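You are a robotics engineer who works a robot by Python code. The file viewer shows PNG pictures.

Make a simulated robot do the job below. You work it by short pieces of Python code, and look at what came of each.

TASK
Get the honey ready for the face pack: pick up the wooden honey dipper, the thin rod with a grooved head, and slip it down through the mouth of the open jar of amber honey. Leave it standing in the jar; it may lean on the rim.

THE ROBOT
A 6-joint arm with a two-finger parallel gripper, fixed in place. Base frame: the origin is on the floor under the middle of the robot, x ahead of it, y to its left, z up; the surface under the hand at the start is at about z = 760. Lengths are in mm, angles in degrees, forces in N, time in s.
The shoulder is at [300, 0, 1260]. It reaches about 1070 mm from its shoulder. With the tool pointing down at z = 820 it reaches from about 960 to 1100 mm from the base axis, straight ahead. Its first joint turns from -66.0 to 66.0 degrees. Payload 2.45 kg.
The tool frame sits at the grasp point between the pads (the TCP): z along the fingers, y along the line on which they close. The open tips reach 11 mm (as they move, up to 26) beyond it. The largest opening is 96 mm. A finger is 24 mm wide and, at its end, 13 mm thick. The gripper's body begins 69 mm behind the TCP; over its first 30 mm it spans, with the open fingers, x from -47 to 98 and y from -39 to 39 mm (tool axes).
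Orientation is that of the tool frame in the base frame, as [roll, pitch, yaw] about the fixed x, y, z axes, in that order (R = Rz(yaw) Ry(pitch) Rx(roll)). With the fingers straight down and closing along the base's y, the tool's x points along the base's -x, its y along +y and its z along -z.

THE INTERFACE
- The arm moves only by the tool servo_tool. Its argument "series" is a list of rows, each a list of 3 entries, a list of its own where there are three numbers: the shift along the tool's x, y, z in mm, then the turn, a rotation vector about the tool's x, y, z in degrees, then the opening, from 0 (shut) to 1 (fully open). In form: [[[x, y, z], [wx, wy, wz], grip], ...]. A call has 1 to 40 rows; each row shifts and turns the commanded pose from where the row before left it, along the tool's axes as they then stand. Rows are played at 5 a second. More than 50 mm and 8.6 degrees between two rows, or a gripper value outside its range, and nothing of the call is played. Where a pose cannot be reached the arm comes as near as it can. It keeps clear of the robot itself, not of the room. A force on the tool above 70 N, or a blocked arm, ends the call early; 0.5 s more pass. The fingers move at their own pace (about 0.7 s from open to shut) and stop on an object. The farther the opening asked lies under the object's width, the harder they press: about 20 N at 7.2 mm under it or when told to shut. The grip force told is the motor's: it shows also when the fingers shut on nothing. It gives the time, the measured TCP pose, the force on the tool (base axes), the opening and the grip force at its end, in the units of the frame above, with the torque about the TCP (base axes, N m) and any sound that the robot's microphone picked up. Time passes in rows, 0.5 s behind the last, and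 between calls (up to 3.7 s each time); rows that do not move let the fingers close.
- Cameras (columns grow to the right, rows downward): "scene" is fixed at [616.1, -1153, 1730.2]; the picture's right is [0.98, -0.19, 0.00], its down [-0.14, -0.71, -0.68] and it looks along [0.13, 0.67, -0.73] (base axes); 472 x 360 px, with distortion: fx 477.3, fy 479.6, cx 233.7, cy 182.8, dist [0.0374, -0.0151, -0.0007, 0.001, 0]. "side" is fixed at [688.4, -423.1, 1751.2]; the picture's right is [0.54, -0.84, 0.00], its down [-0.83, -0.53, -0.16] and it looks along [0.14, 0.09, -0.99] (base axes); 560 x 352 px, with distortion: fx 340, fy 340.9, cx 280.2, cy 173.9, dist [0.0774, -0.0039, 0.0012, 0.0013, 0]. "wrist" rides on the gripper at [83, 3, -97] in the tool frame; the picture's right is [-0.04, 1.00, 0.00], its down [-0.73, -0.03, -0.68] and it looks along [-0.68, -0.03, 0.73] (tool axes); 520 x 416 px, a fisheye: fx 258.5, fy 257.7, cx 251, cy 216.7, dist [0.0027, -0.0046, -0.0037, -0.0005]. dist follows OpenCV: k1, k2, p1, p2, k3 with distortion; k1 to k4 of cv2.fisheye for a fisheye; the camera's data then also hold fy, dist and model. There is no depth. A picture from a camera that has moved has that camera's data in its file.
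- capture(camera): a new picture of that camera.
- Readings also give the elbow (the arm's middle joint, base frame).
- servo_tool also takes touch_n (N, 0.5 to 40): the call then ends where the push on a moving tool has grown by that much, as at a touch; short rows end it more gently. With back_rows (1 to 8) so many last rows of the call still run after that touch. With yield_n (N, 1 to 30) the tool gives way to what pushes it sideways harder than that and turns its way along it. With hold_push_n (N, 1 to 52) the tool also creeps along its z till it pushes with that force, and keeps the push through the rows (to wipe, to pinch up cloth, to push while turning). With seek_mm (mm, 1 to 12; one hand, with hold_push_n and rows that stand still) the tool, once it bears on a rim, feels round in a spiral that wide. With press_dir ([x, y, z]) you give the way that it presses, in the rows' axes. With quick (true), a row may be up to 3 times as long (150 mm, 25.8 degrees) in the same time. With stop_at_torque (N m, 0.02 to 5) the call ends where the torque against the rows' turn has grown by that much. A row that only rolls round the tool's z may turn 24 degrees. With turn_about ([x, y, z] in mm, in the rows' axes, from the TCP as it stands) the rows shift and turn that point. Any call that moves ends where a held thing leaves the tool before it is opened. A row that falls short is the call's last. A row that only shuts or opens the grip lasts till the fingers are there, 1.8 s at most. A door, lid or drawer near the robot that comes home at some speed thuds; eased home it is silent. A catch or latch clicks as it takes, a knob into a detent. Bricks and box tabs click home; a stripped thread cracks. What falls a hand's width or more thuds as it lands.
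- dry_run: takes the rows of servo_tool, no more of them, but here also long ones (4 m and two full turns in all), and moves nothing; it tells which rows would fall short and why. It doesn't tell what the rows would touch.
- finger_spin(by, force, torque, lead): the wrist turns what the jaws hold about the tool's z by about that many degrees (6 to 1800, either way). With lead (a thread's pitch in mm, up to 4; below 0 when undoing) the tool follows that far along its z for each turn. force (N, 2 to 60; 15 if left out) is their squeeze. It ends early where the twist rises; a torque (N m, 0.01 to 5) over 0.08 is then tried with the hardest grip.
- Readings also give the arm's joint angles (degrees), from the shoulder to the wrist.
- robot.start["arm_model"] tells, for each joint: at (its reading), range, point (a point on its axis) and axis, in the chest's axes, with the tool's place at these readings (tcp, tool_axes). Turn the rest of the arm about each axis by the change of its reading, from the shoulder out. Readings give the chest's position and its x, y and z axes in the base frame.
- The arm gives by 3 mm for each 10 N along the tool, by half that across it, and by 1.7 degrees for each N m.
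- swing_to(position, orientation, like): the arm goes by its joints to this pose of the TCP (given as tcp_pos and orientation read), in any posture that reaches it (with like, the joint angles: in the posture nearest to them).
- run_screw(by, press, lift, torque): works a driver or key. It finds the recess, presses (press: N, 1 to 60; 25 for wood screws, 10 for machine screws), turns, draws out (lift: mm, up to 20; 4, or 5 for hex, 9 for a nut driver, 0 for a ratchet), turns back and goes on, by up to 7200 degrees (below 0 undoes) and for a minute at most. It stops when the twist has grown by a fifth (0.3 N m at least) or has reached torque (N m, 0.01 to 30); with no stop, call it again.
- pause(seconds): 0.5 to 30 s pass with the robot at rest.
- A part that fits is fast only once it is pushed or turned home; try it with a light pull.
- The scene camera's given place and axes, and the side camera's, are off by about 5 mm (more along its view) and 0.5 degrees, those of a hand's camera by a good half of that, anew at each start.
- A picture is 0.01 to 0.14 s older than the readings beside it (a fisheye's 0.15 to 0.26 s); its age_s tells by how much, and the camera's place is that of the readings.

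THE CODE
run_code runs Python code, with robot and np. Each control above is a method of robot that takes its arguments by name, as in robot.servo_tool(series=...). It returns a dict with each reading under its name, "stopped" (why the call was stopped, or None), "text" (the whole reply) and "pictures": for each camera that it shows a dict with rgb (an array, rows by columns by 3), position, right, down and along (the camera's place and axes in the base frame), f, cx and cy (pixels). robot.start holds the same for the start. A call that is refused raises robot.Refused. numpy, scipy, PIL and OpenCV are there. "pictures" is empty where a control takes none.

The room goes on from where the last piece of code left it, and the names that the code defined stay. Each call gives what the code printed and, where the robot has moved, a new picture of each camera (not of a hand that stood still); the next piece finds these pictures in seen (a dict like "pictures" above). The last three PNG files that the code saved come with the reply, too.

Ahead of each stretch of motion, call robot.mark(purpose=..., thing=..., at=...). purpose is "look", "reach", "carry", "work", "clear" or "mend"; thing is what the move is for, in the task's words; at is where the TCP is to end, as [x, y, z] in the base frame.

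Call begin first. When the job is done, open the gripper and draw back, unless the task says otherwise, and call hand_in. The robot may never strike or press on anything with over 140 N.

Request:
begin()

```text
The code runs in /workdir/runs/start0.
time: 0.0
tcp_pos: [1022.5, 19.2, 884.8]
orientation: [180.0, -0.1, 180.0]
force: [0.3, -0.2, -0.3]
moment: [0.02, -0.02, 0.01]
finger_gap: 96.0
grip_force: 0.1
joint angles: [-1.5, 45.6, 0.0, 69.5, 0.0, -115.0, 1.5]
elbow: [646.3, 8.2, 977.2]
chest position: [302.3, -0.5, 1260.1]
chest axes: [[1.0, 0.0, -0.0021], [0.0, 1.0, -0.0001], [0.0021, 0.0001, 1.0]]
at 0 s; pictures: scene, wrist, side
```

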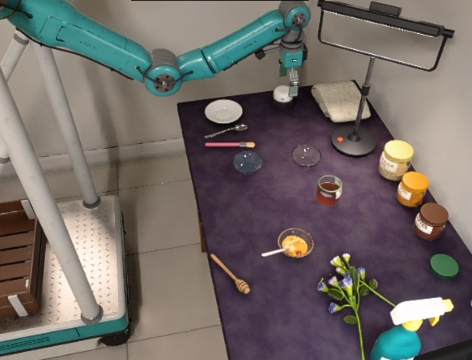

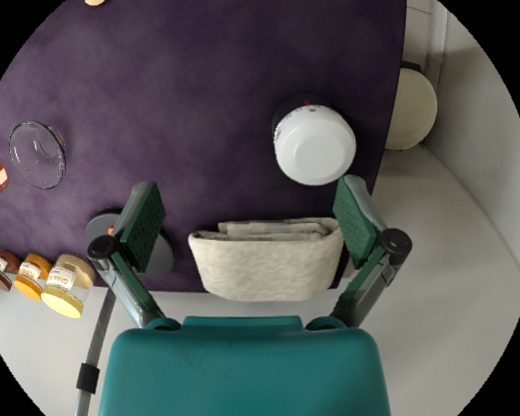

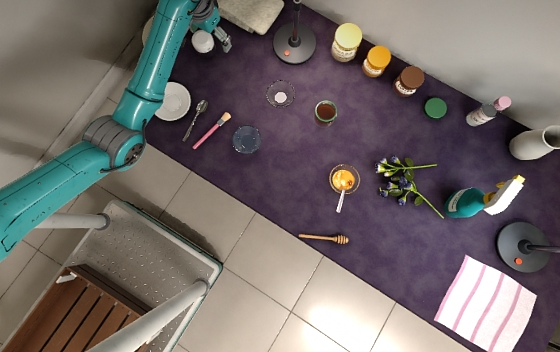

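```python
import cv2, numpy as np
from PIL import Image
S=robot.start
print({k:v for k,v in S.items() if k not in('pictures','text')})
for k,p in S['pictures'].items():
    print(k,{a:b for a,b in p.items() if a!='rgb'})
def crop(p,box,s,name):
    im=Image.fromarray(p['rgb']).crop(box)
    im=im.resize((im.width*s,im.height*s),Image.BICUBIC); im.save(name)
P=S['pictures']
crop(P['scene'],(0,0,472,360),3,'a.png')
crop(P['side'],(0,0,560,352),3,'b.png')
```

```text
{'stopped': None, 'time': 0.0, 'tcp_pos': [1022.5, 19.2, 884.8], 'orientation': [180.0, -0.1, 180.0], 'force': [0.3, -0.2, -0.3], 'moment': [0.02, -0.02, 0.01], 'finger_gap': 96.0, 'grip_force': 0.1, 'joint angles': [-1.5, 45.6, 0.0, 69.5, 0.0, -115.0, 1.5], 'elbow': [646.3, 8.2, 977.2], 'chest position': [302.3, -0.5, 1260.1], 'chest axes': [[1.0, 0.0, -0.0021], [0.0, 1.0, -0.0001], [0.0021, 0.0001, 1.0]], 'arm_model': {'at': [-1.49, 45.57, 0.0, 69.48, 0.0, -114.99, 1.49], 'range': [[-64.0, 64.0], [-84.0, 124.0], [0.0, 0.0], [2.0, 147.0], [-164.0, 164.0], [-115.0, 115.0], [-172.0, 172.0]], 'point': [[-2.8, -0.2, 101.0], [-2.6, -0.2, 1.0], [92.9, 2.3, -92.3], [344.6, 8.9, -280.6], [476.3, 12.3, -264.0], [719.2, 18.7, -149.9], [719.4, 18.7, -219.9]], 'axis': [[0.0021, 0.0001, -1.0], [0.0261, -0.9997, -0.0001], [0.0, 0.0, 0.0], [0.0261, -0.9997, -0.0001], [0.9048, 0.0235, 0.4253], [0.026, -0.9997, 0.0], [0.0032, 0.0001, -1.0]], 'slides': [False, False, False, False, False, False, False], 'tcp': [719.9, 18.7, -371.5], 'tool_axes': [[-1.0, 0.0, -0.0032], [0.0, 1.0, 0.0001], [0.0032, 0.0001, -1.0]]}}
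scene {'position': array([  616.1, -1153. ,  1730.2]), 'right': array([ 0.9808, -0.1949,  0.    ]), 'down': array([-0.142 , -0.7147, -0.6849]), 'along': array([ 0.1335,  0.6717, -0.7287]), 'f': 477.3, 'cx': 233.7, 'cy': 182.8, 'fy': 479.6, 'dist': array([ 0.0374, -0.0151, -0.0007,  0.001 ,  0.    ]), 'model': 'radial', 'age_s': 0.032}
wrist {'position': array([941.2,  21.3, 982.5]), 'right': array([ 4.020e-02,  9.992e-01, -7.000e-04]), 'down': array([ 0.7335, -0.029 ,  0.6791]), 'along': array([ 0.6785, -0.0279, -0.7341]), 'f': 258.5, 'cx': 251.0, 'cy': 216.7, 'fy': 257.7, 'dist': array([ 0.0027, -0.0046, -0.0037, -0.0005]), 'model': 'fisheye', 'age_s': 0.173}
side {'position': array([ 688.4, -423.1, 1751.2]), 'right': array([ 0.5371, -0.8435,  0.    ]), 'down': array([-0.8326, -0.5301, -0.1605]), 'along': array([ 0.1354,  0.0862, -0.987 ]), 'f': 340.0, 'cx': 280.2, 'cy': 173.9, 'fy': 340.9, 'dist': array([ 0.0774, -0.0039,  0.0012,  0.0013,  0.    ]), 'model': 'radial', 'age_s': 0.029}
at 0 s; pictures: a.png, b.png
```

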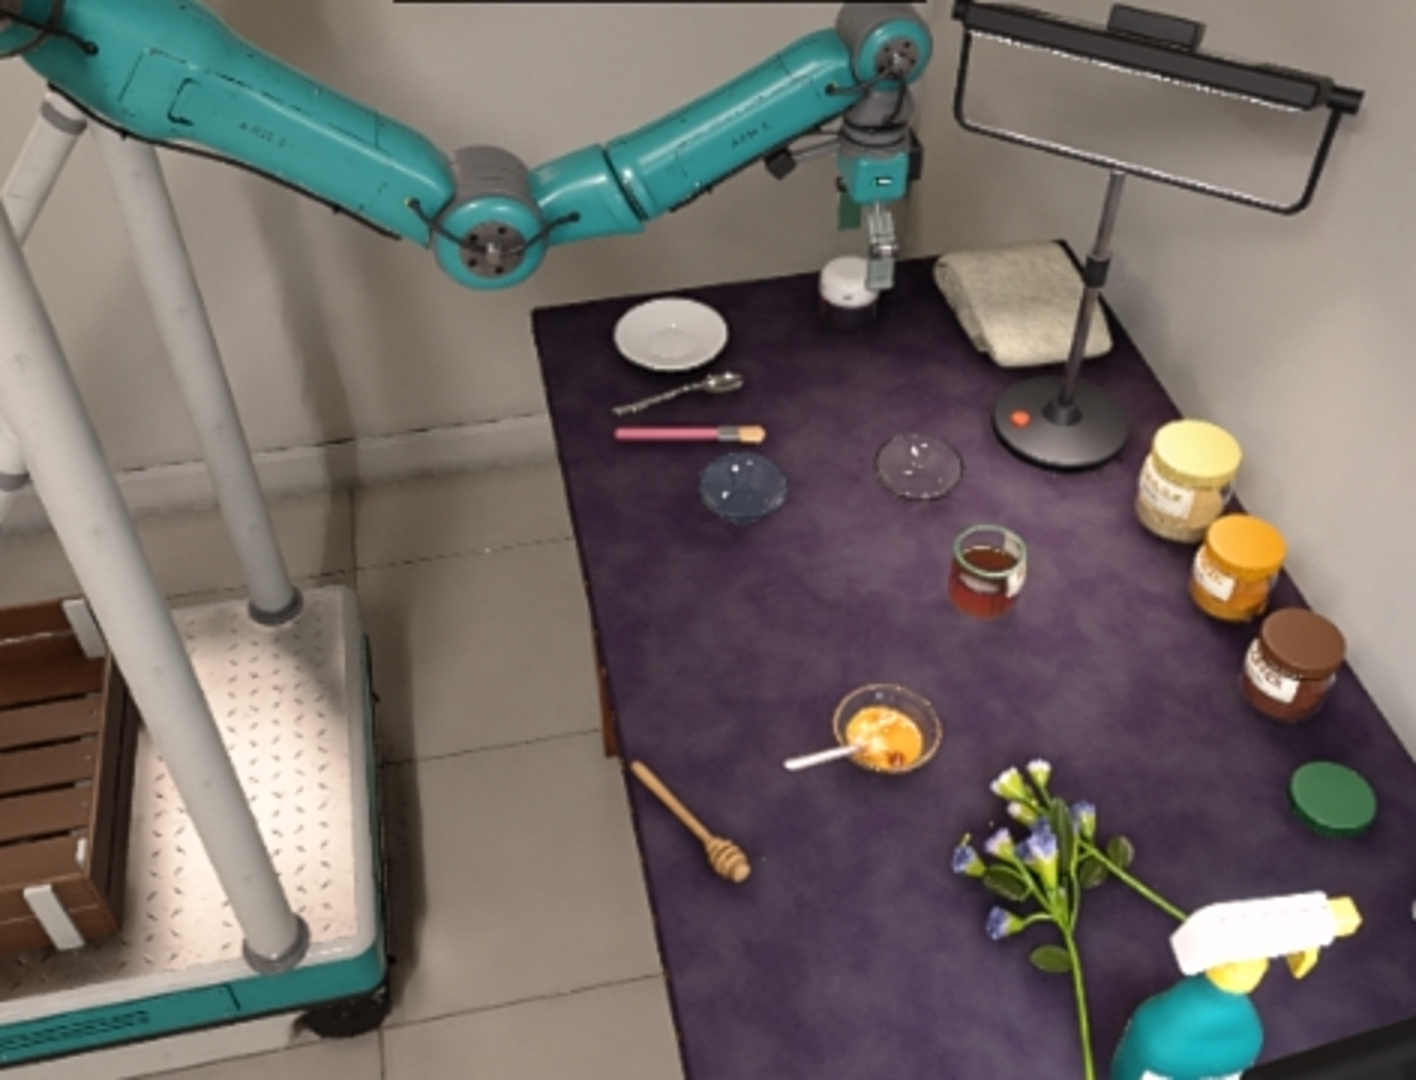

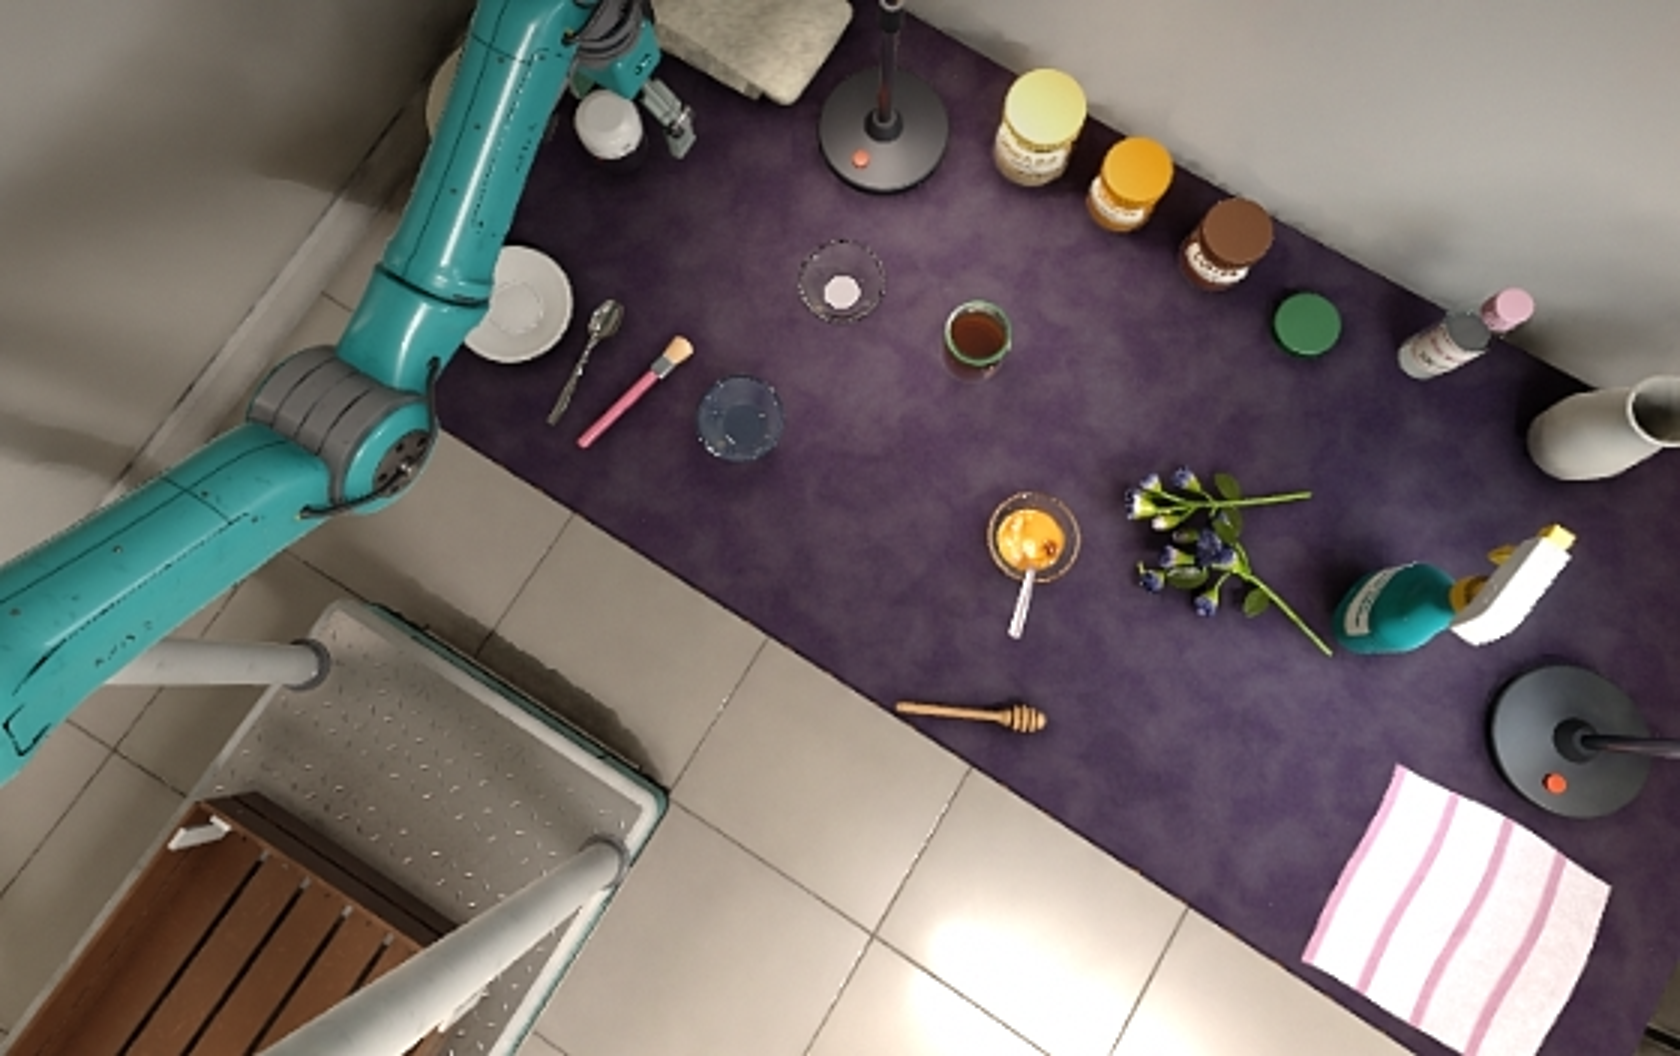

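```python
def crop(p,box,s,name,step=5):
    from PIL import ImageDraw
    im=Image.fromarray(p['rgb']).crop(box)
    im=im.resize((im.width*s,im.height*s),Image.BICUBIC)
    d=ImageDraw.Draw(im)
    for u in range(box[0],box[2]):
        if u%step==0:
            x=(u-box[0]+.5)*s; d.line([(x,0),(x,6)],fill='yellow'); d.text((x-8,7),str(u),fill='yellow')
    for v in range(box[1],box[3]):
        if v%step==0:
            y=(v-box[1]+.5)*s; d.line([(0,y),(6,y)],fill='yellow'); d.text((8,y-5),str(v),fill='yellow')
    if name: im.save(name)
    return im
def avg(cam,n=8):
    ps=[robot.capture(camera=cam)['pictures'][cam] for i in range(n)]
    p=dict(ps[0]); p['rgb']=np.mean([q['rgb'].astype(float) for q in ps],0).round().astype(np.uint8); return p
def side_by(ims,name):
    W=sum(i.width for i in ims);H=max(i.height for i in ims)
    o=Image.new('RGB',(W,H));x=0
    for i in ims:o.paste(i,(x,0));x+=i.width
    o.save(name)
sc=avg('scene',4); sd=avg('side',4)
side_by([crop(sc,(205,245,260,300),14,None),crop(sd,(295,210,355,265),14,None)],'a.png')
side_by([crop(sc,(308,168,350,210),18,None),crop(sd,(305,92,347,134),18,None)],'b.png')
def ray(p,u,v):
    K=np.array([[p['f'],0,p['cx']],[0,p['fy'],p['cy']],[0,0,1.]])
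    pt=np.array([[[u,v]]],float)
    if p['model']=='fisheye': n=cv2.fisheye.undistortPoints(pt,K,np.array(p['dist'],float))[0,0]
    else: n=cv2.undistortPoints(pt,K,np.array(p['dist'],float))[0,0]
    d=n[0]*np.array(p['right'])+n[1]*np.array(p['down'])+np.array(p['along'])
    return np.array(p['position'],float),d/np.linalg.norm(d)
def onz(p,u,v,z):
    o,d=ray(p,u,v); return o+d*(z-o[2])/d[2]
def tri(*rs):
    A=np.zeros((3,3));b=np.zeros(3)
    for o,d in rs:
        M=np.eye(3)-np.outer(d,d);A+=M;b+=M@o
    x=np.linalg.solve(A,b)
    return x,[float(np.linalg.norm(np.cross(x-o,d))) for o,d in rs]
def proj(p,X):
    X=np.atleast_2d(np.array(X,float))
    Rm=np.array([p['right'],p['down'],p['along']]);c=(X-np.array(p['position']))@Rm.T
    K=np.array([[p['f'],0,p['cx']],[0,p['fy'],p['cy']],[0,0,1.]])
    if p['model']=='fisheye':
        r=np.hypot(c[:,0],c[:,1]);th=np.arctan2(r,c[:,2]);k=p['dist']
        td=th*(1+k[0]*th**2+k[1]*th**4+k[2]*th**6+k[3]*th**8)
        return np.stack([p['f']*td*c[:,0]/r+p['cx'],p['fy']*td*c[:,1]/r+p['cy']],1)
    return cv2.projectPoints(c,np.zeros(3),np.zeros(3),K,np.array(p['dist'],float))[0][:,0]
np.set_printoptions(precision=2,suppress=True)
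print(robot.capture(camera='side')['text'])
```

```text
taken
at 0 s; pictures: a.png, b.png
```

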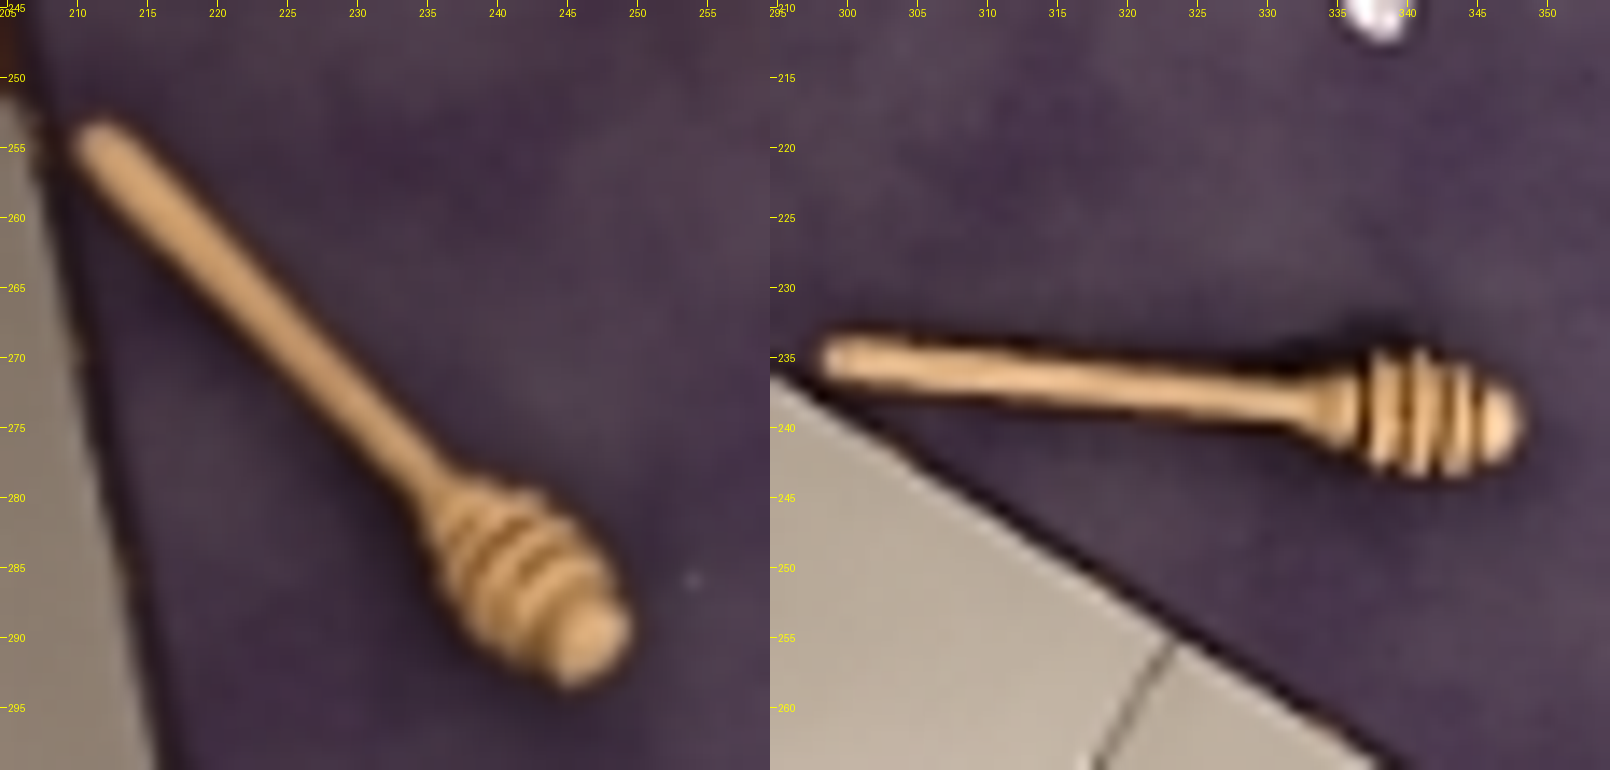

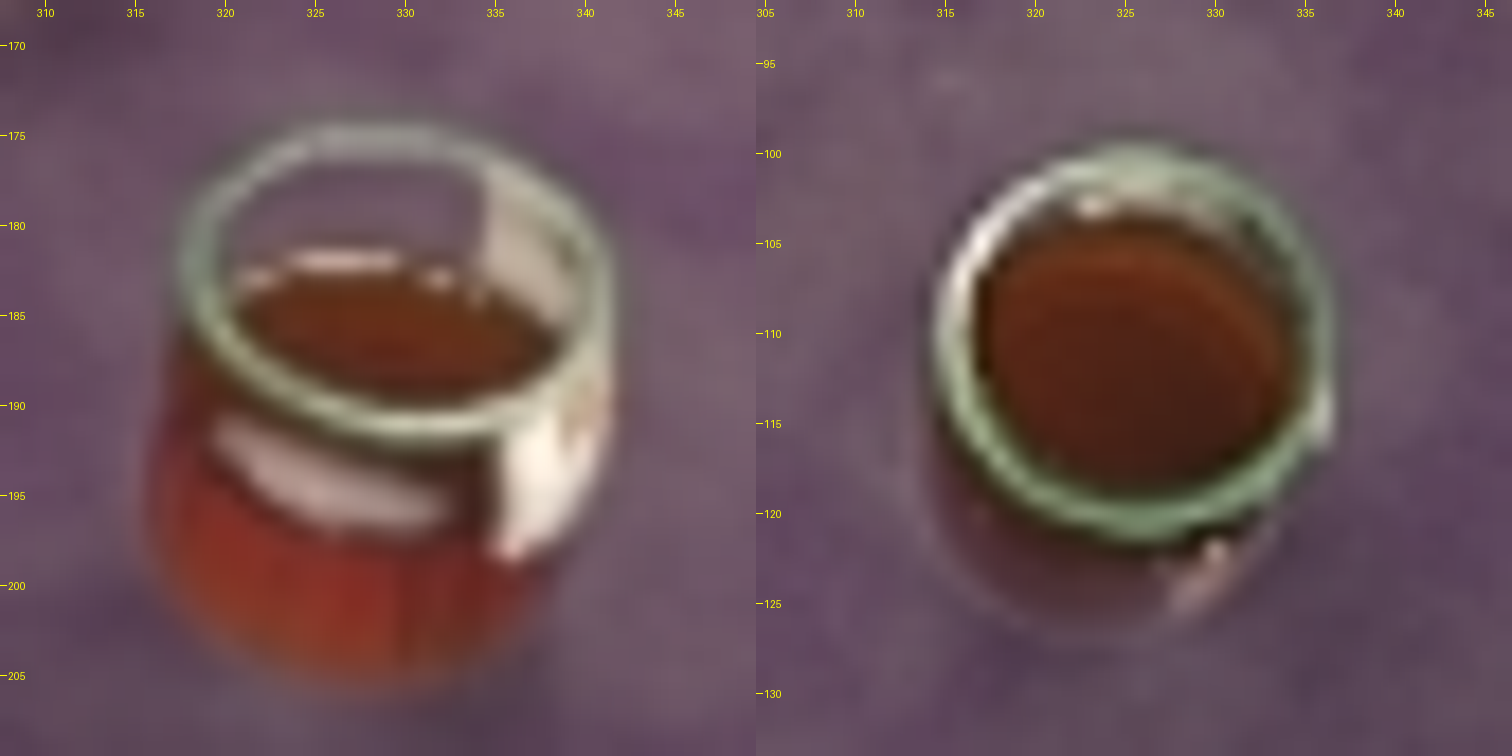

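```python
pts={'handle end':((211.3,254.6),(298.5,235.0)),'head tip':((246.8,290.3),(348,240)),'head mid':((242.2,285.6),(341,239)),
'neck':((234.5,278.6),(332,238.4)),
'rim':((329.6,183.2),(325.6,110.6)),
'lampbtn':((1020/3-.33,418/3-.33),(861/3-.33,159/3-.33)),
'brush end':((616/3-.33,434/3-.33),(582/3-.33,445/3-.33)),
'spoon end':((614/3-.33,412/3-.33),(551/3-.33,423/3-.33)),
'lid':((1333/3-.33,795/3-.33),(1308/3-.33,323/3-.33)),
'yellow lid':((1196/3-.33,447/3-.33),(1046/3-.33,104/3-.33)),
'orange lid':((1245/3-.33,542/3-.33),(1139/3-.33,168/3-.33)),
'spoon in bowl':((786/3-.33,766/3-.33),(1014/3-.33,637/3-.33)),
'bowl':((887/3-.33,727/3-.33),(1034/3-.33,537/3-.33)),
'bowl2':((919/3-.33,465/3-.33),(842/3-.33,281/3-.33)),
'bowl3':((743/3-.33,486/3-.33),(740/3-.33,417/3-.33)),
'spray nozzle':((1350/3-.33,913/3-.33),(1563/3-.33,535/3-.33)),
}
for k,(a,b) in pts.items():
    x,e=tri(ray(sc,*a),ray(sd,*b)); print(k,x,np.round(e,1))
print()
for k,z in [('handle end',765),('head tip',774),('head mid',773)]:
    print(k,onz(sc,*pts[k][0],z),onz(sd,*pts[k][1],z))
for z in (820,830):
  print([onz(sd,*q,z) for q in [(314.5,110),(336.8,110.5),(316.5,110),(334.8,110.5)]])
print(onz(sc,328,206.3,760))
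```

```text
handle end [ 698.99 -475.69  748.75] [4.7 4.7]
head tip [ 761.96 -599.51  765.9 ] [5.3 5.3]
head mid [ 754.46 -582.48  760.67] [4.9 4.9]
neck [ 741.42 -560.28  759.79] [5.6 5.6]
rim [1039.32 -351.61  806.62] [4.8 4.8]
lampbtn [1145.78 -151.8   770.02] [5.1 5.1]
brush end [747.05 -72.32 746.91] [5.6 5.6]
spoon end [750.31 -30.66 739.83] [4.7 4.7]
lid [1237.49 -619.06  762.62] [4.5 4.5]
yellow lid [1253.29 -290.48  837.54] [6. 6.]
orange lid [1253.94 -397.41  822.07] [5.8 5.8]
spoon in bowl [ 810.84 -531.82  795.56] [4.2 4.2]
bowl [ 904.04 -500.79  780.96] [4.7 4.7]
bowl2 [1022.46 -207.19  779.3 ] [5.3 5.3]
bowl3 [ 852.01 -195.95  772.26] [5.7 5.7]
spray nozzle [1072.29 -811.45  972.46] [3.4 3.4]

handle end [ 693.   -486.57  765.  ] [ 703.43 -475.24  765.  ]
head tip [ 755.46 -603.99  774.  ] [ 766.6 -598.6  774. ]
head mid [ 747.87 -589.55  773.  ] [ 758.44 -580.98  773.  ]
[array([1024.07, -325.31,  820.  ]), array([1056.61, -379.64,  820.  ]), array([1027.11, -330.12,  820.  ]), array([1053.59, -374.85,  820.  ])]
[array([1020.47, -326.36,  830.  ]), array([1052.65, -380.11,  830.  ]), array([1023.48, -331.12,  830.  ]), array([1049.67, -375.37,  830.  ])]
[1023.33 -391.45  760.  ]
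at 0 s; pictures: none, as the robot has not moved
```

```python
from scipy.spatial.transform import Rotation as Rot, Slerp
from scipy.optimize import least_squares
am=S['arm_model']; CP=np.array(S['chest position']); CA=np.array(S['chest axes']).T
q0=np.array(am['at']); rng=np.array(am['range']); idx=[0,1,3,4,5,6]
def fk(q,full=False):
    R=np.eye(3);t=np.zeros(3);J=[]
    for i in range(7):
        a=np.array(am['axis'][i]);p=np.array(am['point'][i])
        J.append(CP+CA@(R@p+t))
        if np.linalg.norm(a)<.5: continue
        Ri=Rot.from_rotvec(a/np.linalg.norm(a)*np.radians(q[i]-q0[i])).as_matrix()
        t=t+R@(p-Ri@p);R=R@Ri
    pos=CP+CA@(R@np.array(am['tcp'])+t);Rt=CA@R@np.array(am['tool_axes']).T
    return (pos,Rt,np.array(J)) if full else (pos,Rt)
def ik(pos,R,qs):
    def f(x):
        q=np.zeros(7);q[idx]=x;p,Rt=fk(q)
        return np.r_[p-pos,300*Rot.from_matrix(Rt.T@R).as_rotvec()]
    r=least_squares(f,np.clip(np.array(qs)[idx],rng[idx,0]+.01,rng[idx,1]-.01),bounds=(rng[idx,0],rng[idx,1]))
    q=np.zeros(7);q[idx]=r.x;return q,np.linalg.norm(r.fun)
print(fk(q0,True))
def Rgrasp(az,beta):
    h=np.array([np.cos(np.radians(az)),np.sin(np.radians(az)),0]);b=np.radians(beta)
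    z=h*np.sin(b)+np.array([0,0,-np.cos(b)]);x=-h*np.cos(b)+np.array([0,0,-np.sin(b)])
    return np.stack([x,np.cross(z,x),z],1)
def Rplace(az,pitch):
    h=np.array([np.cos(np.radians(az)),np.sin(np.radians(az)),0]);b=np.radians(pitch)
    z=h*np.cos(b)+np.array([0,0,-np.sin(b)]);x=h*np.sin(b)+np.array([0,0,np.cos(b)])
    return np.stack([x,np.cross(z,x),z],1)
for beta in (0,15,25,35):
    R=Rgrasp(-63,beta);qg,e=ik(np.array([713,-508,760])-20*R[:,2],R,q0);print('grasp',beta,qg,round(e,1))
    for az in (-25,0,20,35,50,60):
        R=Rplace(az,beta-5)
        for zz in (950,865):
            best=None
            for s in ([25,45,0,40,90,-60,90],[25,45,0,40,-90,-60,90],[25,45,0,40,90,-60,-90],[25,45,0,40,-90,-60,-90]):
                q,e=ik(np.array([1037,-353,zz])-20*R[:,2],R,s)
                c=e*100+np.abs(q-qg).sum()
                if best is None or c<best[0]:best=(c,q,e)
            J=fk(best[1],True)[2]
            print('   ',az,zz,best[1].round(0),round(best[2],1),'elbow',J[3].round(),'wrist',J[5].round())
crop(P['wrist'],(0,0,520,416),3,'a.png',20)
```

```text
(array([1021.42,   18.16,  887.09]), array([[-1.,  0.,  0.],
       [-0.,  1.,  0.],
       [-0.,  0., -1.]]), array([[ 299.71,   -0.69, 1361.11],
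       [ 299.7 ,   -0.7 , 1261.11],
       [ 395.01,    1.79, 1167.6 ],
       [ 646.31,    8.37,  978.78],
       [ 778.05,   11.77,  995.1 ],
       [1021.19,   18.19, 1108.69],
       [1021.24,   18.18, 1038.69]]))
grasp 0 [  50.84   31.81    0.     78.32    0.   -110.12   12.16] 0.0
    -25 950 [ 26.  19.   0.  87.   8. -12. 172.] 3.2 elbow [467. -83. 855.] wrist [ 818. -254.  928.]
    -25 865 [ 26.  18.   0.  76. 104.  -1.  76.] 0.0 elbow [462. -79. 852.] wrist [ 819. -251.  844.]
    0 950 [ 35.  24.   0.  81.  78. -36. 108.] 0.0 elbow [ 476. -126.  870.] wrist [ 796. -353.  929.]
    0 865 [ 35.  23.   0.  69.  95. -35.  87.] 0.0 elbow [ 473. -124.  868.] wrist [ 796. -353.  844.]
    20 950 [ 40.  33.   0.  66.  91. -60.  97.] 0.0 elbow [ 509. -179.  908.] wrist [ 811. -435.  929.]
    20 865 [ 40.  34.   0.  52.  98. -61.  83.] 0.0 elbow [ 513. -182.  913.] wrist [ 811. -435.  844.]
    35 950 [ 42.  43.   0.  48.  95. -77.  90.] 0.0 elbow [ 547. -225.  964.] wrist [ 840. -491.  929.]
    35 865 [ 42.  50.   0.  22.  99. -80.  70.] 0.0 elbow [ 572. -248. 1006.] wrist [ 840. -491.  844.]
    50 950 [ 43.  62.   0.  11.  94. -93.  73.] 12.1 elbow [ 603. -280. 1088.] wrist [ 872. -528.  935.]
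    50 865 [ 43.  57.   0.  11.  93. -90.  68.] 41.3 elbow [ 590. -269. 1053.] wrist [ 848. -507.  868.]
    60 950 [ 43.  63.   0.  11.  91. -99.  75.] 43.3 elbow [ 606. -281. 1096.] wrist [ 878. -531.  949.]
    60 865 [ 43.  58.   0.  11.  89. -96.  70.] 71.4 elbow [ 594. -271. 1061.] wrist [ 855. -512.  884.]
grasp 15 [ 49.57  23.65   0.    90.44  -3.49 -99.47  12.42] 0.0
    -25 950 [ 27.  22.   0.  93.   8. -34. 172.] 14.6 elbow [481. -94. 863.] wrist [ 816. -265.  990.]
    -25 865 [ 27.  19.   0.  84.   8. -23. 172.] 8.8 elbow [466. -84. 854.] wrist [ 818. -261.  906.]
    0 950 [ 35.  26.   0.  87.  50. -47. 134.] 0.0 elbow [ 488. -134.  878.] wrist [ 799. -353.  992.]
    0 865 [ 35.  24.   0.  78.  60. -41. 120.] 0.0 elbow [ 476. -125.  870.] wrist [ 799. -353.  907.]
    20 950 [ 40.  34.   0.  73.  70. -65. 114.] 0.0 elbow [ 516. -183.  915.] wrist [ 813. -434.  992.]
    20 865 [ 40.  33.   0.  63.  76. -62. 102.] 0.0 elbow [ 510. -178.  909.] wrist [ 813. -434.  907.]
    35 950 [ 42.  43.   0.  57.  78. -79. 102.] 0.0 elbow [ 548. -224.  964.] wrist [ 842. -489.  992.]
    35 865 [ 42.  44.   0.  43.  80. -77.  89.] 0.0 elbow [ 551. -227.  969.] wrist [ 842. -490.  907.]
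    50 950 [ 42.  59.   0.  26.  80. -92.  85.] 0.0 elbow [ 596. -272. 1065.] wrist [ 884. -535.  992.]
    50 865 [ 42.  61.   0.  11.  80. -87.  72.] 19.0 elbow [ 601. -276. 1079.] wrist [ 868. -520.  917.]
    60 950 [ 42.  67.   0.  11.  77. -97.  76.] 25.5 elbow [ 615. -286. 1124.] wrist [ 895. -540. 1002.]
    60 865 [ 42.  62.   0.  11.  76. -93.  71.] 49.4 elbow [ 605. -277. 1086.] wrist [ 875. -522.  931.]
grasp 25 [ 48.62  18.35   0.    96.34  -6.03 -90.38  13.05] 0.0
    -25 950 [ 28.  25.   0.  94.   7. -49. 172.] 21.4 elbow [ 500. -105.  875.] wrist [ 823. -274. 1030.]
    -25 865 [ 27.  22.   0.  86.   7. -38. 172.] 16.0 elbow [480. -93. 862.] wrist [ 825. -271.  945.]
    0 950 [ 35.  29.   0.  88.  39. -58. 143.] 0.0 elbow [ 505. -143.  890.] wrist [ 810. -353. 1033.]
    0 865 [ 35.  26.   0.  81.  45. -50. 134.] 0.0 elbow [ 489. -131.  877.] wrist [ 810. -353.  948.]
    20 950 [ 39.  36.   0.  75.  59. -71. 122.] 0.0 elbow [ 528. -188.  926.] wrist [ 824. -431. 1033.]
    20 865 [ 39.  34.   0.  67.  62. -66. 112.] 0.0 elbow [ 518. -180.  914.] wrist [ 824. -431.  948.]
    35 950 [ 41.  44.   0.  60.  67. -83. 109.] 0.0 elbow [ 556. -225.  971.] wrist [ 851. -483. 1033.]
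    35 865 [ 41.  43.   0.  50.  69. -78.  98.] 0.0 elbow [ 553. -222.  966.] wrist [ 851. -483.  948.]
    50 950 [ 42.  57.   0.  36.  70. -93.  92.] 0.0 elbow [ 595. -263. 1052.] wrist [ 891. -527. 1033.]
    50 865 [ 42.  63.   0.  11.  70. -86.  75.] 6.0 elbow [ 610. -277. 1096.] wrist [ 886. -522.  950.]
    60 950 [ 41.  69.   0.  11.  68. -96.  77.] 14.3 elbow [ 623. -286. 1143.] wrist [ 910. -539. 1038.]
    60 865 [ 41.  64.   0.  11.  67. -91.  72.] 35.5 elbow [ 614. -277. 1103.] wrist [ 892. -523.  963.]
grasp 35 [ 47.62  13.2    0.   100.48  -8.89 -79.78  14.29] 0.0
    -25 950 [ 28.  29.   0.  93.   6. -62. 172.] 27.2 elbow [ 523. -118.  892.] wrist [ 838. -284. 1068.]
    -25 865 [ 28.  25.   0.  87.   7. -52. 172.] 22.2 elbow [ 500. -105.  876.] wrist [ 839. -282.  983.]
    0 950 [ 34.  32.   0.  88.  31. -68. 149.] 0.0 elbow [ 527. -152.  907.] wrist [ 828. -353. 1071.]
    0 865 [ 34.  29.   0.  81.  34. -60. 143.] 0.0 elbow [ 507. -139.  890.] wrist [ 828. -353.  986.]
    20 950 [ 38.  39.   0.  76.  49. -78. 128.] 0.0 elbow [ 545. -193.  941.] wrist [ 840. -425. 1071.]
    20 865 [ 38.  36.   0.  69.  51. -72. 120.] 0.0 elbow [ 532. -183.  925.] wrist [ 840. -425.  986.]
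    35 950 [ 40.  46.   0.  62.  57. -87. 114.] 0.0 elbow [ 569. -225.  983.] wrist [ 866. -473. 1071.]
    35 865 [ 40.  44.   0.  54.  58. -81. 105.] 0.0 elbow [ 561. -219.  971.] wrist [ 866. -473.  986.]
    50 950 [ 40.  57.   0.  42.  60. -95.  97.] 0.0 elbow [ 601. -257. 1051.] wrist [ 903. -513. 1071.]
    50 865 [ 40.  59.   0.  25.  60. -87.  85.] 0.0 elbow [ 607. -262. 1067.] wrist [ 903. -513.  986.]
    60 950 [ 40.  72.   0.  11.  59. -95.  79.] 4.2 elbow [ 633. -282. 1161.] wrist [ 928. -531. 1072.]
    60 865 [ 40.  66.   0.  11.  58. -90.  74.] 22.7 elbow [ 624. -274. 1120.] wrist [ 912. -517.  995.]
at 0 s; pictures: a.png
```

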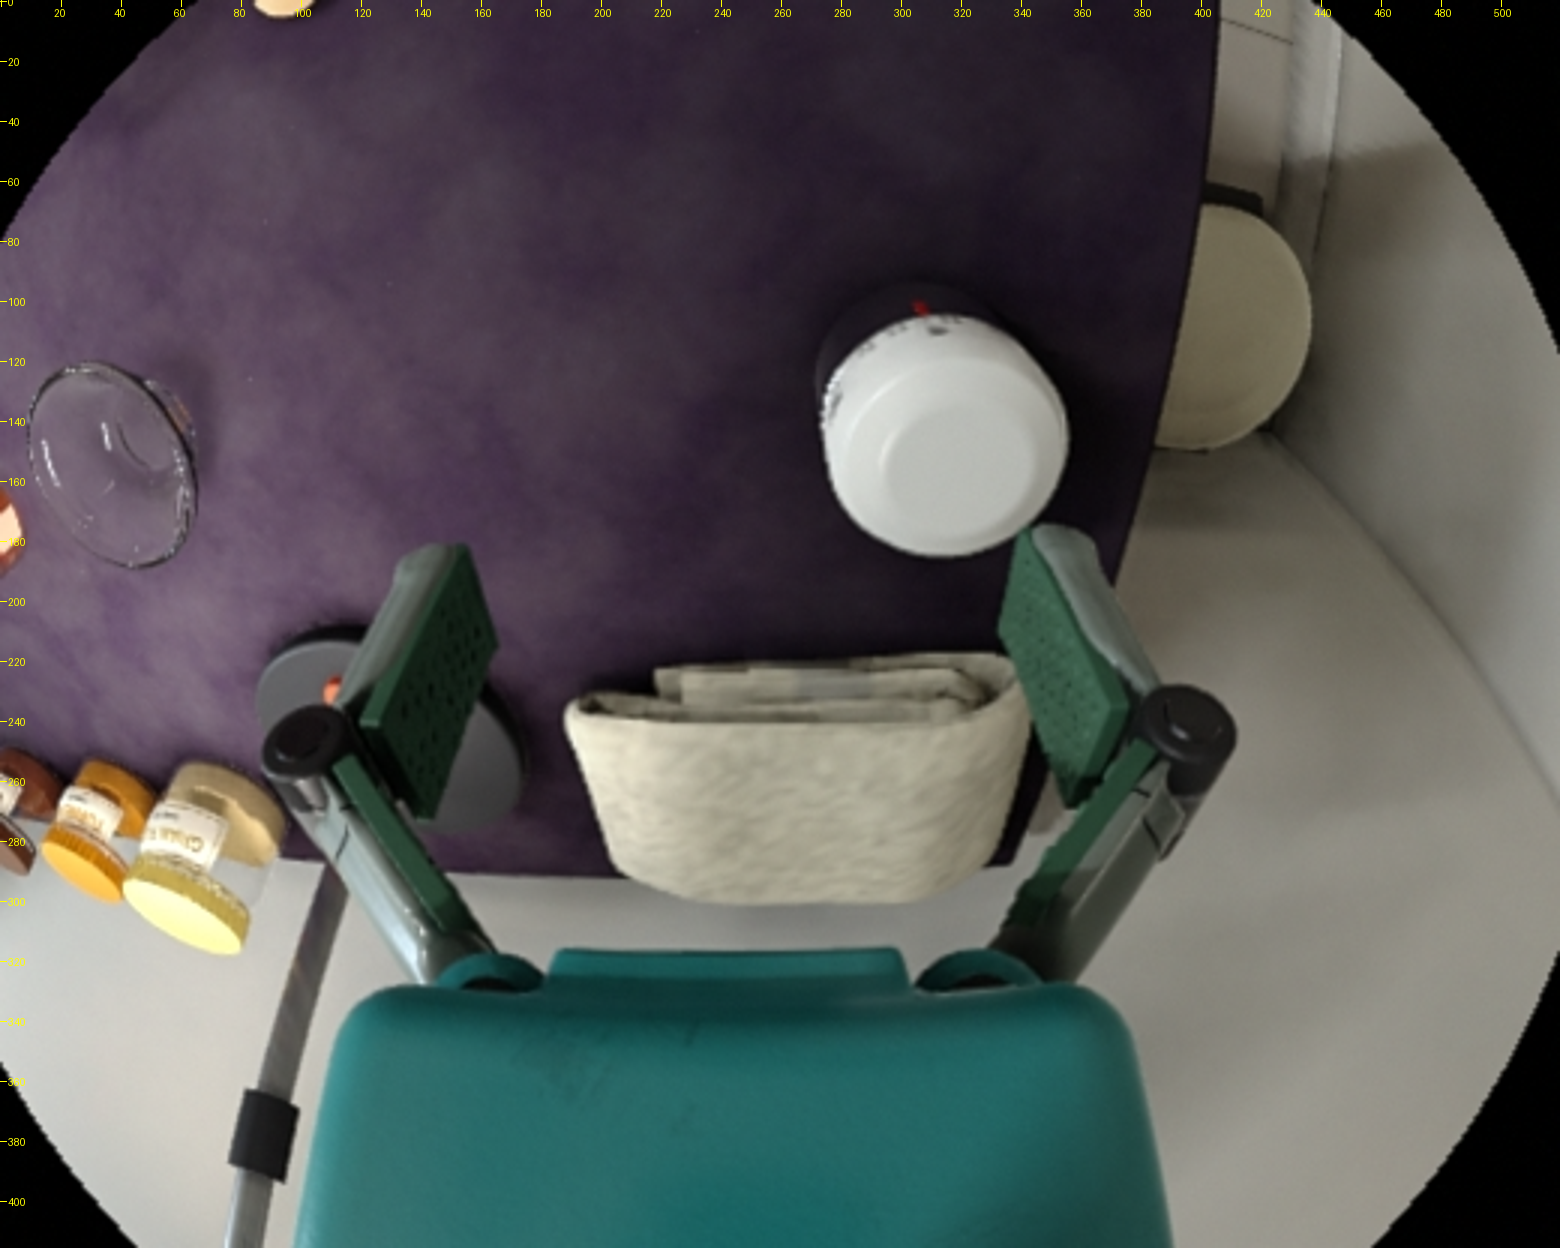

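```python
w0=P['wrist']
t3=lambda x,y:(x/3-.33,y/3-.33)
for k,w in {'bowl2':t3(110,468),'lampbtn':t3(337,692),'yellow lid':t3(184,915),'orange lid':t3(83,871)}.items():
    a,b=pts[k]
    print(k,tri(ray(w0,*w),ray(sc,*a)),tri(ray(w0,*w),ray(sd,*b)))
print('timer',tri(ray(w0,*t3(958,462)),ray(sc,*t3(848,271))),tri(ray(w0,*t3(958,462)),ray(sd,*t3(605,118))))
def line2(pa,a1,a2,pb,b1,b2):
    o,d1=ray(pb,*b1);_,d2=ray(pb,*b2);n=np.cross(d1,d2);out=[]
    for a in(a1,a2):
        oa,d=ray(pa,*a);out.append(oa+d*((o-oa)@n)/(d@n))
    return np.array(out)
print('pole feet',tri(ray(sc,*t3(277,940)),ray(sd,*t3(600,865))),tri(ray(sc,*t3(275,603)),ray(sd,*t3(310,663))))
print('near pole',line2(sc,t3(277,940),t3(10,335),sd,t3(600,865),t3(330,1050)))
print('far pole',line2(sc,t3(275,603),t3(130,160),sd,t3(310,663),t3(140,662)))
print('lamp base',tri(ray(sc,*t3(1062,407)),ray(sd,*t3(884,122))))
for z in (900,1000,1050,1100,1150): print(z,proj(sc,[1183,-155,z])*3)
side_by([crop(sc,(270,50,320,110),14,None),crop(sd,(185,5,245,65),14,None)],'a.png')
Rt=Rot.from_euler('xyz',S['orientation'],degrees=True).as_matrix();T=np.array(S['tcp_pos'])
for l in ([12,-48,11],[-12,-48,11],[12,-61,11],[-12,-61,11],[12,48,11],[-12,48,11]):
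    print(l,proj(sc,T+Rt@l),proj(sd,T+Rt@l),(proj(w0,T+Rt@l)+.5)*3)
```

```text
bowl2 (array([1018.52, -213.44,  786.05]), [4.21014870112554, 4.21014870112549]) (array([1022.51, -210.03,  790.92]), [1.3507851545348855, 1.3507851545346603])
lampbtn (array([1139.33, -160.13,  779.66]), [4.197965325958875, 4.19796532595909]) (array([1142.22, -156.87,  785.15]), [2.025523117443379, 2.0255231174436603])
yellow lid (array([1245.5 , -295.38,  843.22]), [3.123178760753375, 3.123178760753222]) (array([1250.9 , -293.79,  846.87]), [3.4977709101562713, 3.497770910156247])
orange lid (array([1246.63, -401.65,  828.  ]), [3.287389776773892, 3.2873897767739773]) (array([1251.22, -399.37,  831.89]), [3.1914312412119017, 3.1914312412118044])
timer (array([1025.21,   66.61,  813.83]), [8.146166536577516, 8.146166536577198]) (array([1027.2 ,   64.69,  825.4 ]), [0.9036191825788845, 0.903619182578989])
pole feet (array([ 293.8 , -262.16,  211.04]), [1.6206860797987441, 1.6206860797985947]) (array([296.01, 259.78, 211.65]), [9.24626945869313, 9.246269458692922])
near pole [[ 291.75 -260.69  209.16]
 [ 288.12 -249.78 1079.28]]
far pole [[275.99 308.14 162.86]
 [289.51 259.29 912.48]]
lamp base (array([1188.13, -152.58,  778.  ]), [5.047524502670846, 5.047524502670672])
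900 [[1086.06  307.46]]
1000 [[1108.55  215.85]]
1050 [[1120.86  165.87]]
1100 [[1133.96  112.76]]
1150 [[1147.95   56.19]]
[12, -48, 11] [[289.76  91.15]] [[222.15  51.14]] [[483.1  528.16]]
[-12, -48, 11] [[297.49  90.2 ]] [[226.99  44.21]] [[514.36 631.11]]
[12, -61, 11] [[290.95  93.73]] [[226.1   53.59]] [[417.35 533.46]]
[-12, -61, 11] [[298.73  92.77]] [[230.94  46.64]] [[453.5  633.46]]
[12, 48, 11] [[281.39  73.  ]] [[193.    33.09]] [[1038.64  510.23]]
[-12, 48, 11] [[288.81  72.13]] [[197.91  26.24]] [[1015.73  616.27]]
at 0 s; pictures: a.png
```

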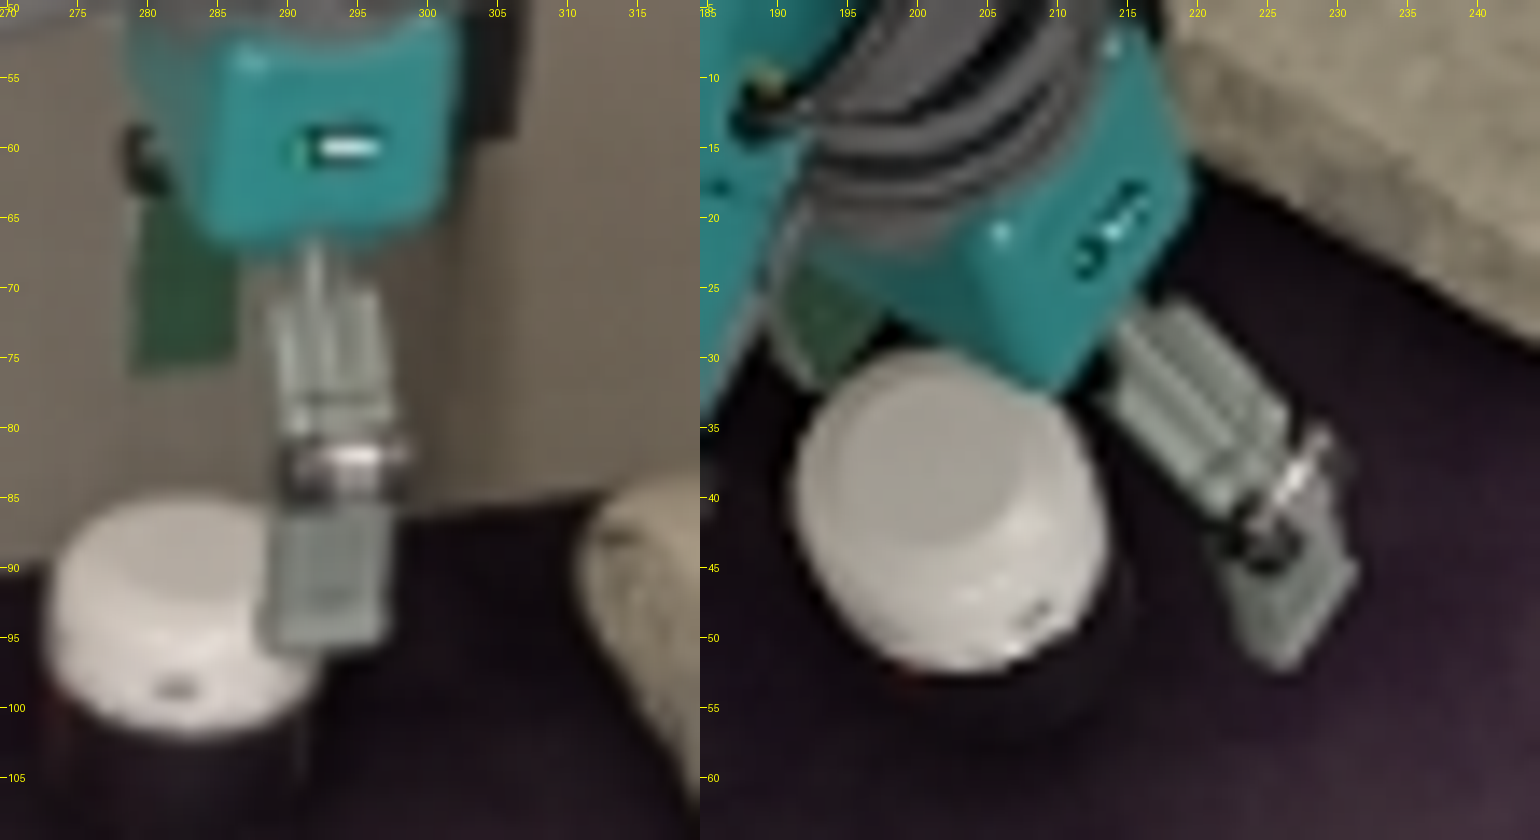

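```python
def pose(r): return np.array(r['tcp_pos'],float),Rot.from_euler('xyz',r['orientation'],degrees=True).as_matrix()
def corr(p,c):
    q=dict(p);M=np.array([p['right'],p['down'],p['along']]).T
    q['position']=np.array(p['position'])+M@c[:3]
    M2=M@Rot.from_rotvec(np.radians(c[3:6])).as_matrix()
    q['right'],q['down'],q['along']=M2.T;return q
obs=[]  # (cam, pic, name or xyz, uv, sigma)
for k,(a,b) in pts.items():
    obs+= [('scene',sc,k,a,.6),('side',sd,k,b,.6)]
for k,w in {'bowl2':t3(112,466),'yellow lid':t3(184,915),'orange lid':t3(83,871)}.items(): obs.append(('wrist',w0,k,w,1.))
L=lambda *l:T+Rt@np.array(l,float)
obs+=[('scene',sc,L(0,48,11),(282.6,75.9),.5),('scene',sc,L(0,-61,11),(292.7,96.1),.6),
('side',sd,L(0,-61,11),(228.9,48.9),.6),('side',sd,L(12,48,11),(193,32.6),.8),
('wrist',w0,L(12,-48,11),t3(467,546),1.),('wrist',w0,L(-12,-48,11),t3(498,645),1.),('wrist',w0,L(12,48,11),t3(1020,530),1.),('wrist',w0,L(-12,48,11),t3(999,630),1.)]
cams=['scene','side','wrist']
def ba(obs,verbose=True):
    names=sorted({o[2] for o in obs if isinstance(o[2],str)})
    X0=[tri(*[ray(o[1],*o[3]) for o in obs if isinstance(o[2],str) and o[2]==n])[0] for n in names]
    sig=np.r_[5,5,9,.5,.5,.5,5,5,9,.5,.5,.5,3,3,4,.3,.3,.3]
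    def f(x):
        r=[x[:18]/sig]
        for c,p,n,uv,s in obs:
            i=cams.index(c);X=x[18+3*names.index(n):][:3] if isinstance(n,str) else n
            r.append((proj(corr(p,x[6*i:6*i+6]),X)[0]-uv)/s)
        return np.concatenate(r)
    r=least_squares(f,np.r_[np.zeros(18),np.ravel(X0)])
    sdv=np.sqrt(np.diag(np.linalg.inv(r.jac.T@r.jac)))
    C={c:r.x[6*i:6*i+6] for i,c in enumerate(cams)};X={n:r.x[18+3*i:21+3*i] for i,n in enumerate(names)}
    if verbose:
        print(C,'rms',np.sqrt(np.mean(r.fun**2)))
        for i,n in enumerate(names):print(n,X[n],sdv[18+3*i:21+3*i])
        for o,e in zip(obs,r.fun[18:].reshape(-1,2)):
            if np.abs(e).max()>1.8:print('  big',o[0],o[2],e)
    return C,X
C,X=ba(obs)
```

```text
{'scene': array([0.3 , 1.65, 1.26, 0.44, 0.17, 0.41]), 'side': array([-1.06, -0.59, -1.8 , -0.27, -0.13,  0.33]), 'wrist': array([ 3.03, -3.16, -0.8 , -0.08,  0.08, -0.22])} rms 0.3495848871294886
bowl [ 900.82 -500.45  790.44] [2.35 2.97 4.12]
bowl2 [1020.4  -208.41  787.26] [1.36 1.63 1.79]
bowl3 [ 850.6  -198.66  785.61] [1.97 3.   4.57]
brush end [747.23 -77.09 763.87] [2.05 3.62 5.25]
handle end [ 697.43 -474.35  760.62] [2.57 3.15 4.56]
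head mid [ 751.77 -580.57  771.02] [2.64 3.32 4.35]
head tip [ 759.04 -597.52  775.95] [2.65 3.36 4.32]
lampbtn [1142.29 -156.07  781.04] [2.73 3.11 4.64]
lid [1231.48 -619.91  769.45] [3.49 3.4  4.33]
neck [ 738.86 -558.42  770.33] [2.62 3.28 4.39]
orange lid [1249.82 -399.62  828.72] [2.47 2.41 2.65]
rim [1036.15 -353.21  815.77] [2.32 2.7  4.03]
spoon end [750.59 -36.38 757.69] [2.06 3.85 5.44]
spoon in bowl [ 808.29 -530.72  805.26] [2.39 3.08 4.14]
spray nozzle [1067.56 -811.2   976.46] [3.03 3.93 3.62]
yellow lid [1249.78 -293.38  844.03] [2.23 2.04 2.3 ]
at 0 s; pictures: none, as the robot has not moved
```

```python
def rows_from(p0,R0,poses):
    rows=[];p,R=p0,R0
    for pn,Rn,g in poses:
        rows.append([[float(v) for v in R.T@(pn-p)],[float(v) for v in np.degrees(Rot.from_matrix(R.T@Rn).as_rotvec())],float(g)]);p,R=pn,Rn
    return rows
ss=lambda t:(lambda u:u*u*(3-2*u))(np.clip(t,0,1))
def stat(rows):print('rows',len(rows),'max',max(np.linalg.norm(r[0]) for r in rows),max(np.linalg.norm(r[1]) for r in rows))
ax=X['head tip']-X['handle end'];print('len',np.linalg.norm(ax));ax/=np.linalg.norm(ax)
az=np.degrees(np.arctan2(ax[1],ax[0]));print(az)
G=X['handle end']+35*ax
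Rg=Rgrasp(az,15);pre=G-(22+55)*Rg[:,2]
qs,_=ik(T,Rt,q0);qp,e=ik(pre,Rg,q0);print(pre,qp,e)
N=22;poses=[]
off=T-fk(qs)[0]
for i in range(1,N+1):
    s=ss(i/N);p,R=fk(qs+(qp-qs)*s);p=p+off*(1-s)+np.array([0,0,12*np.sin(np.pi*s)*s])
    poses.append((p,R,1-0.58*ss((i/N-.3)/.55)))
print(np.array([p[0] for p in poses])[::2])
rows=rows_from(T,Rt,poses);stat(rows)
print(robot.dry_run(series=rows)['text'])
```

```text
len 138.56735458527808
-63.42703594974371
[ 704.08 -487.63  838.87] [  49.01   24.67    0.     98.13   -3.89 -108.21   12.73] 2.6034123364505283e-13
[[1022.21   15.27  884.36]
 [1019.3   -13.8   881.22]
 [1010.83  -65.64  876.19]
 [ 993.24 -132.93  870.61]
 [ 964.06 -207.73  865.39]
 [ 923.2  -282.18  860.61]
 [ 873.44 -349.46  855.82]
 [ 820.05 -404.8   850.73]
 [ 769.82 -445.91  845.7 ]
 [ 729.94 -472.67  841.57]
 [ 707.17 -485.93  839.19]]
rows 22 max 42.75702239941879 4.427722169971997
every row is in reach
at 0 s; pictures: scene, wrist, side
```

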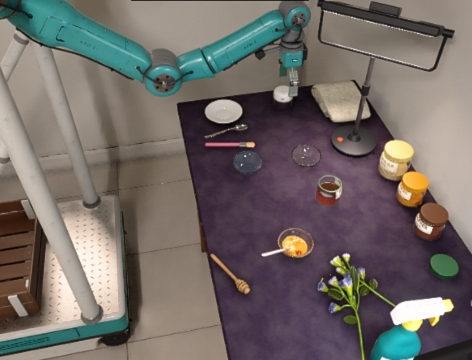

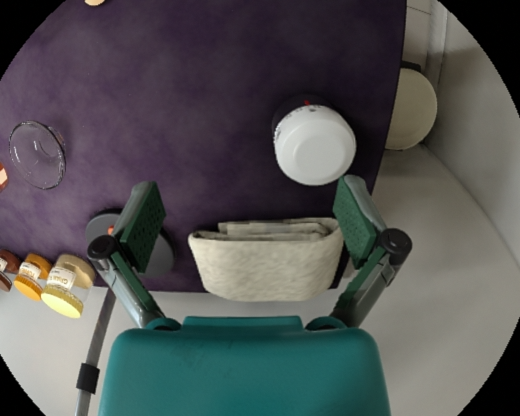

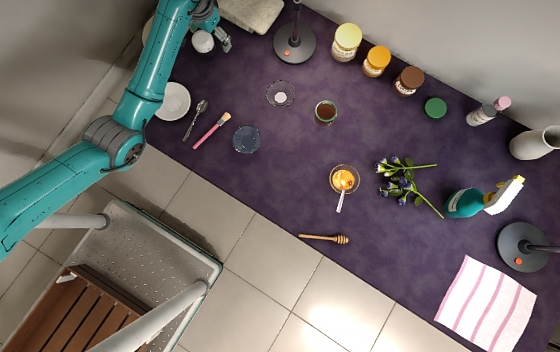

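```python
robot.mark(purpose="reach",thing="wooden honey dipper",at=[float(v) for v in pre])
r1=robot.servo_tool(series=rows);print(r1['text'])
w1=avg('wrist',3);sc1=avg('scene',3);sd1=avg('side',3)
crop(w1,(130,90,390,330),5,'a.png',10)
side_by([crop(sc1,(185,205,265,300),10,None),crop(sd1,(275,195,355,275),10,None)],'b.png')
```

```text
time: 5.4
tcp_pos: [704.7, -489.5, 838.0]
orientation: [179.9, 14.8, 116.4]
force: [0.6, -0.6, 1.1]
moment: [0.02, 0.0, 0.01]
finger_gap: 40.1
grip_force: 0.1
joint angles: [49.3, 24.8, 0.0, 98.1, -3.6, -108.3, 12.7]
elbow: [445.7, -170.5, 873.2]
joints allow a turn about the tool's z of: [160.0, -180.0]
chest position: [302.8, -1.7, 1260.0]
chest axes: [[1.0, 0.0, -0.0017], [0.0, 1.0, 0.0006], [0.0017, -0.0006, 1.0]]
at 5 s; pictures: scene, wrist, side, a.png, b.png
```

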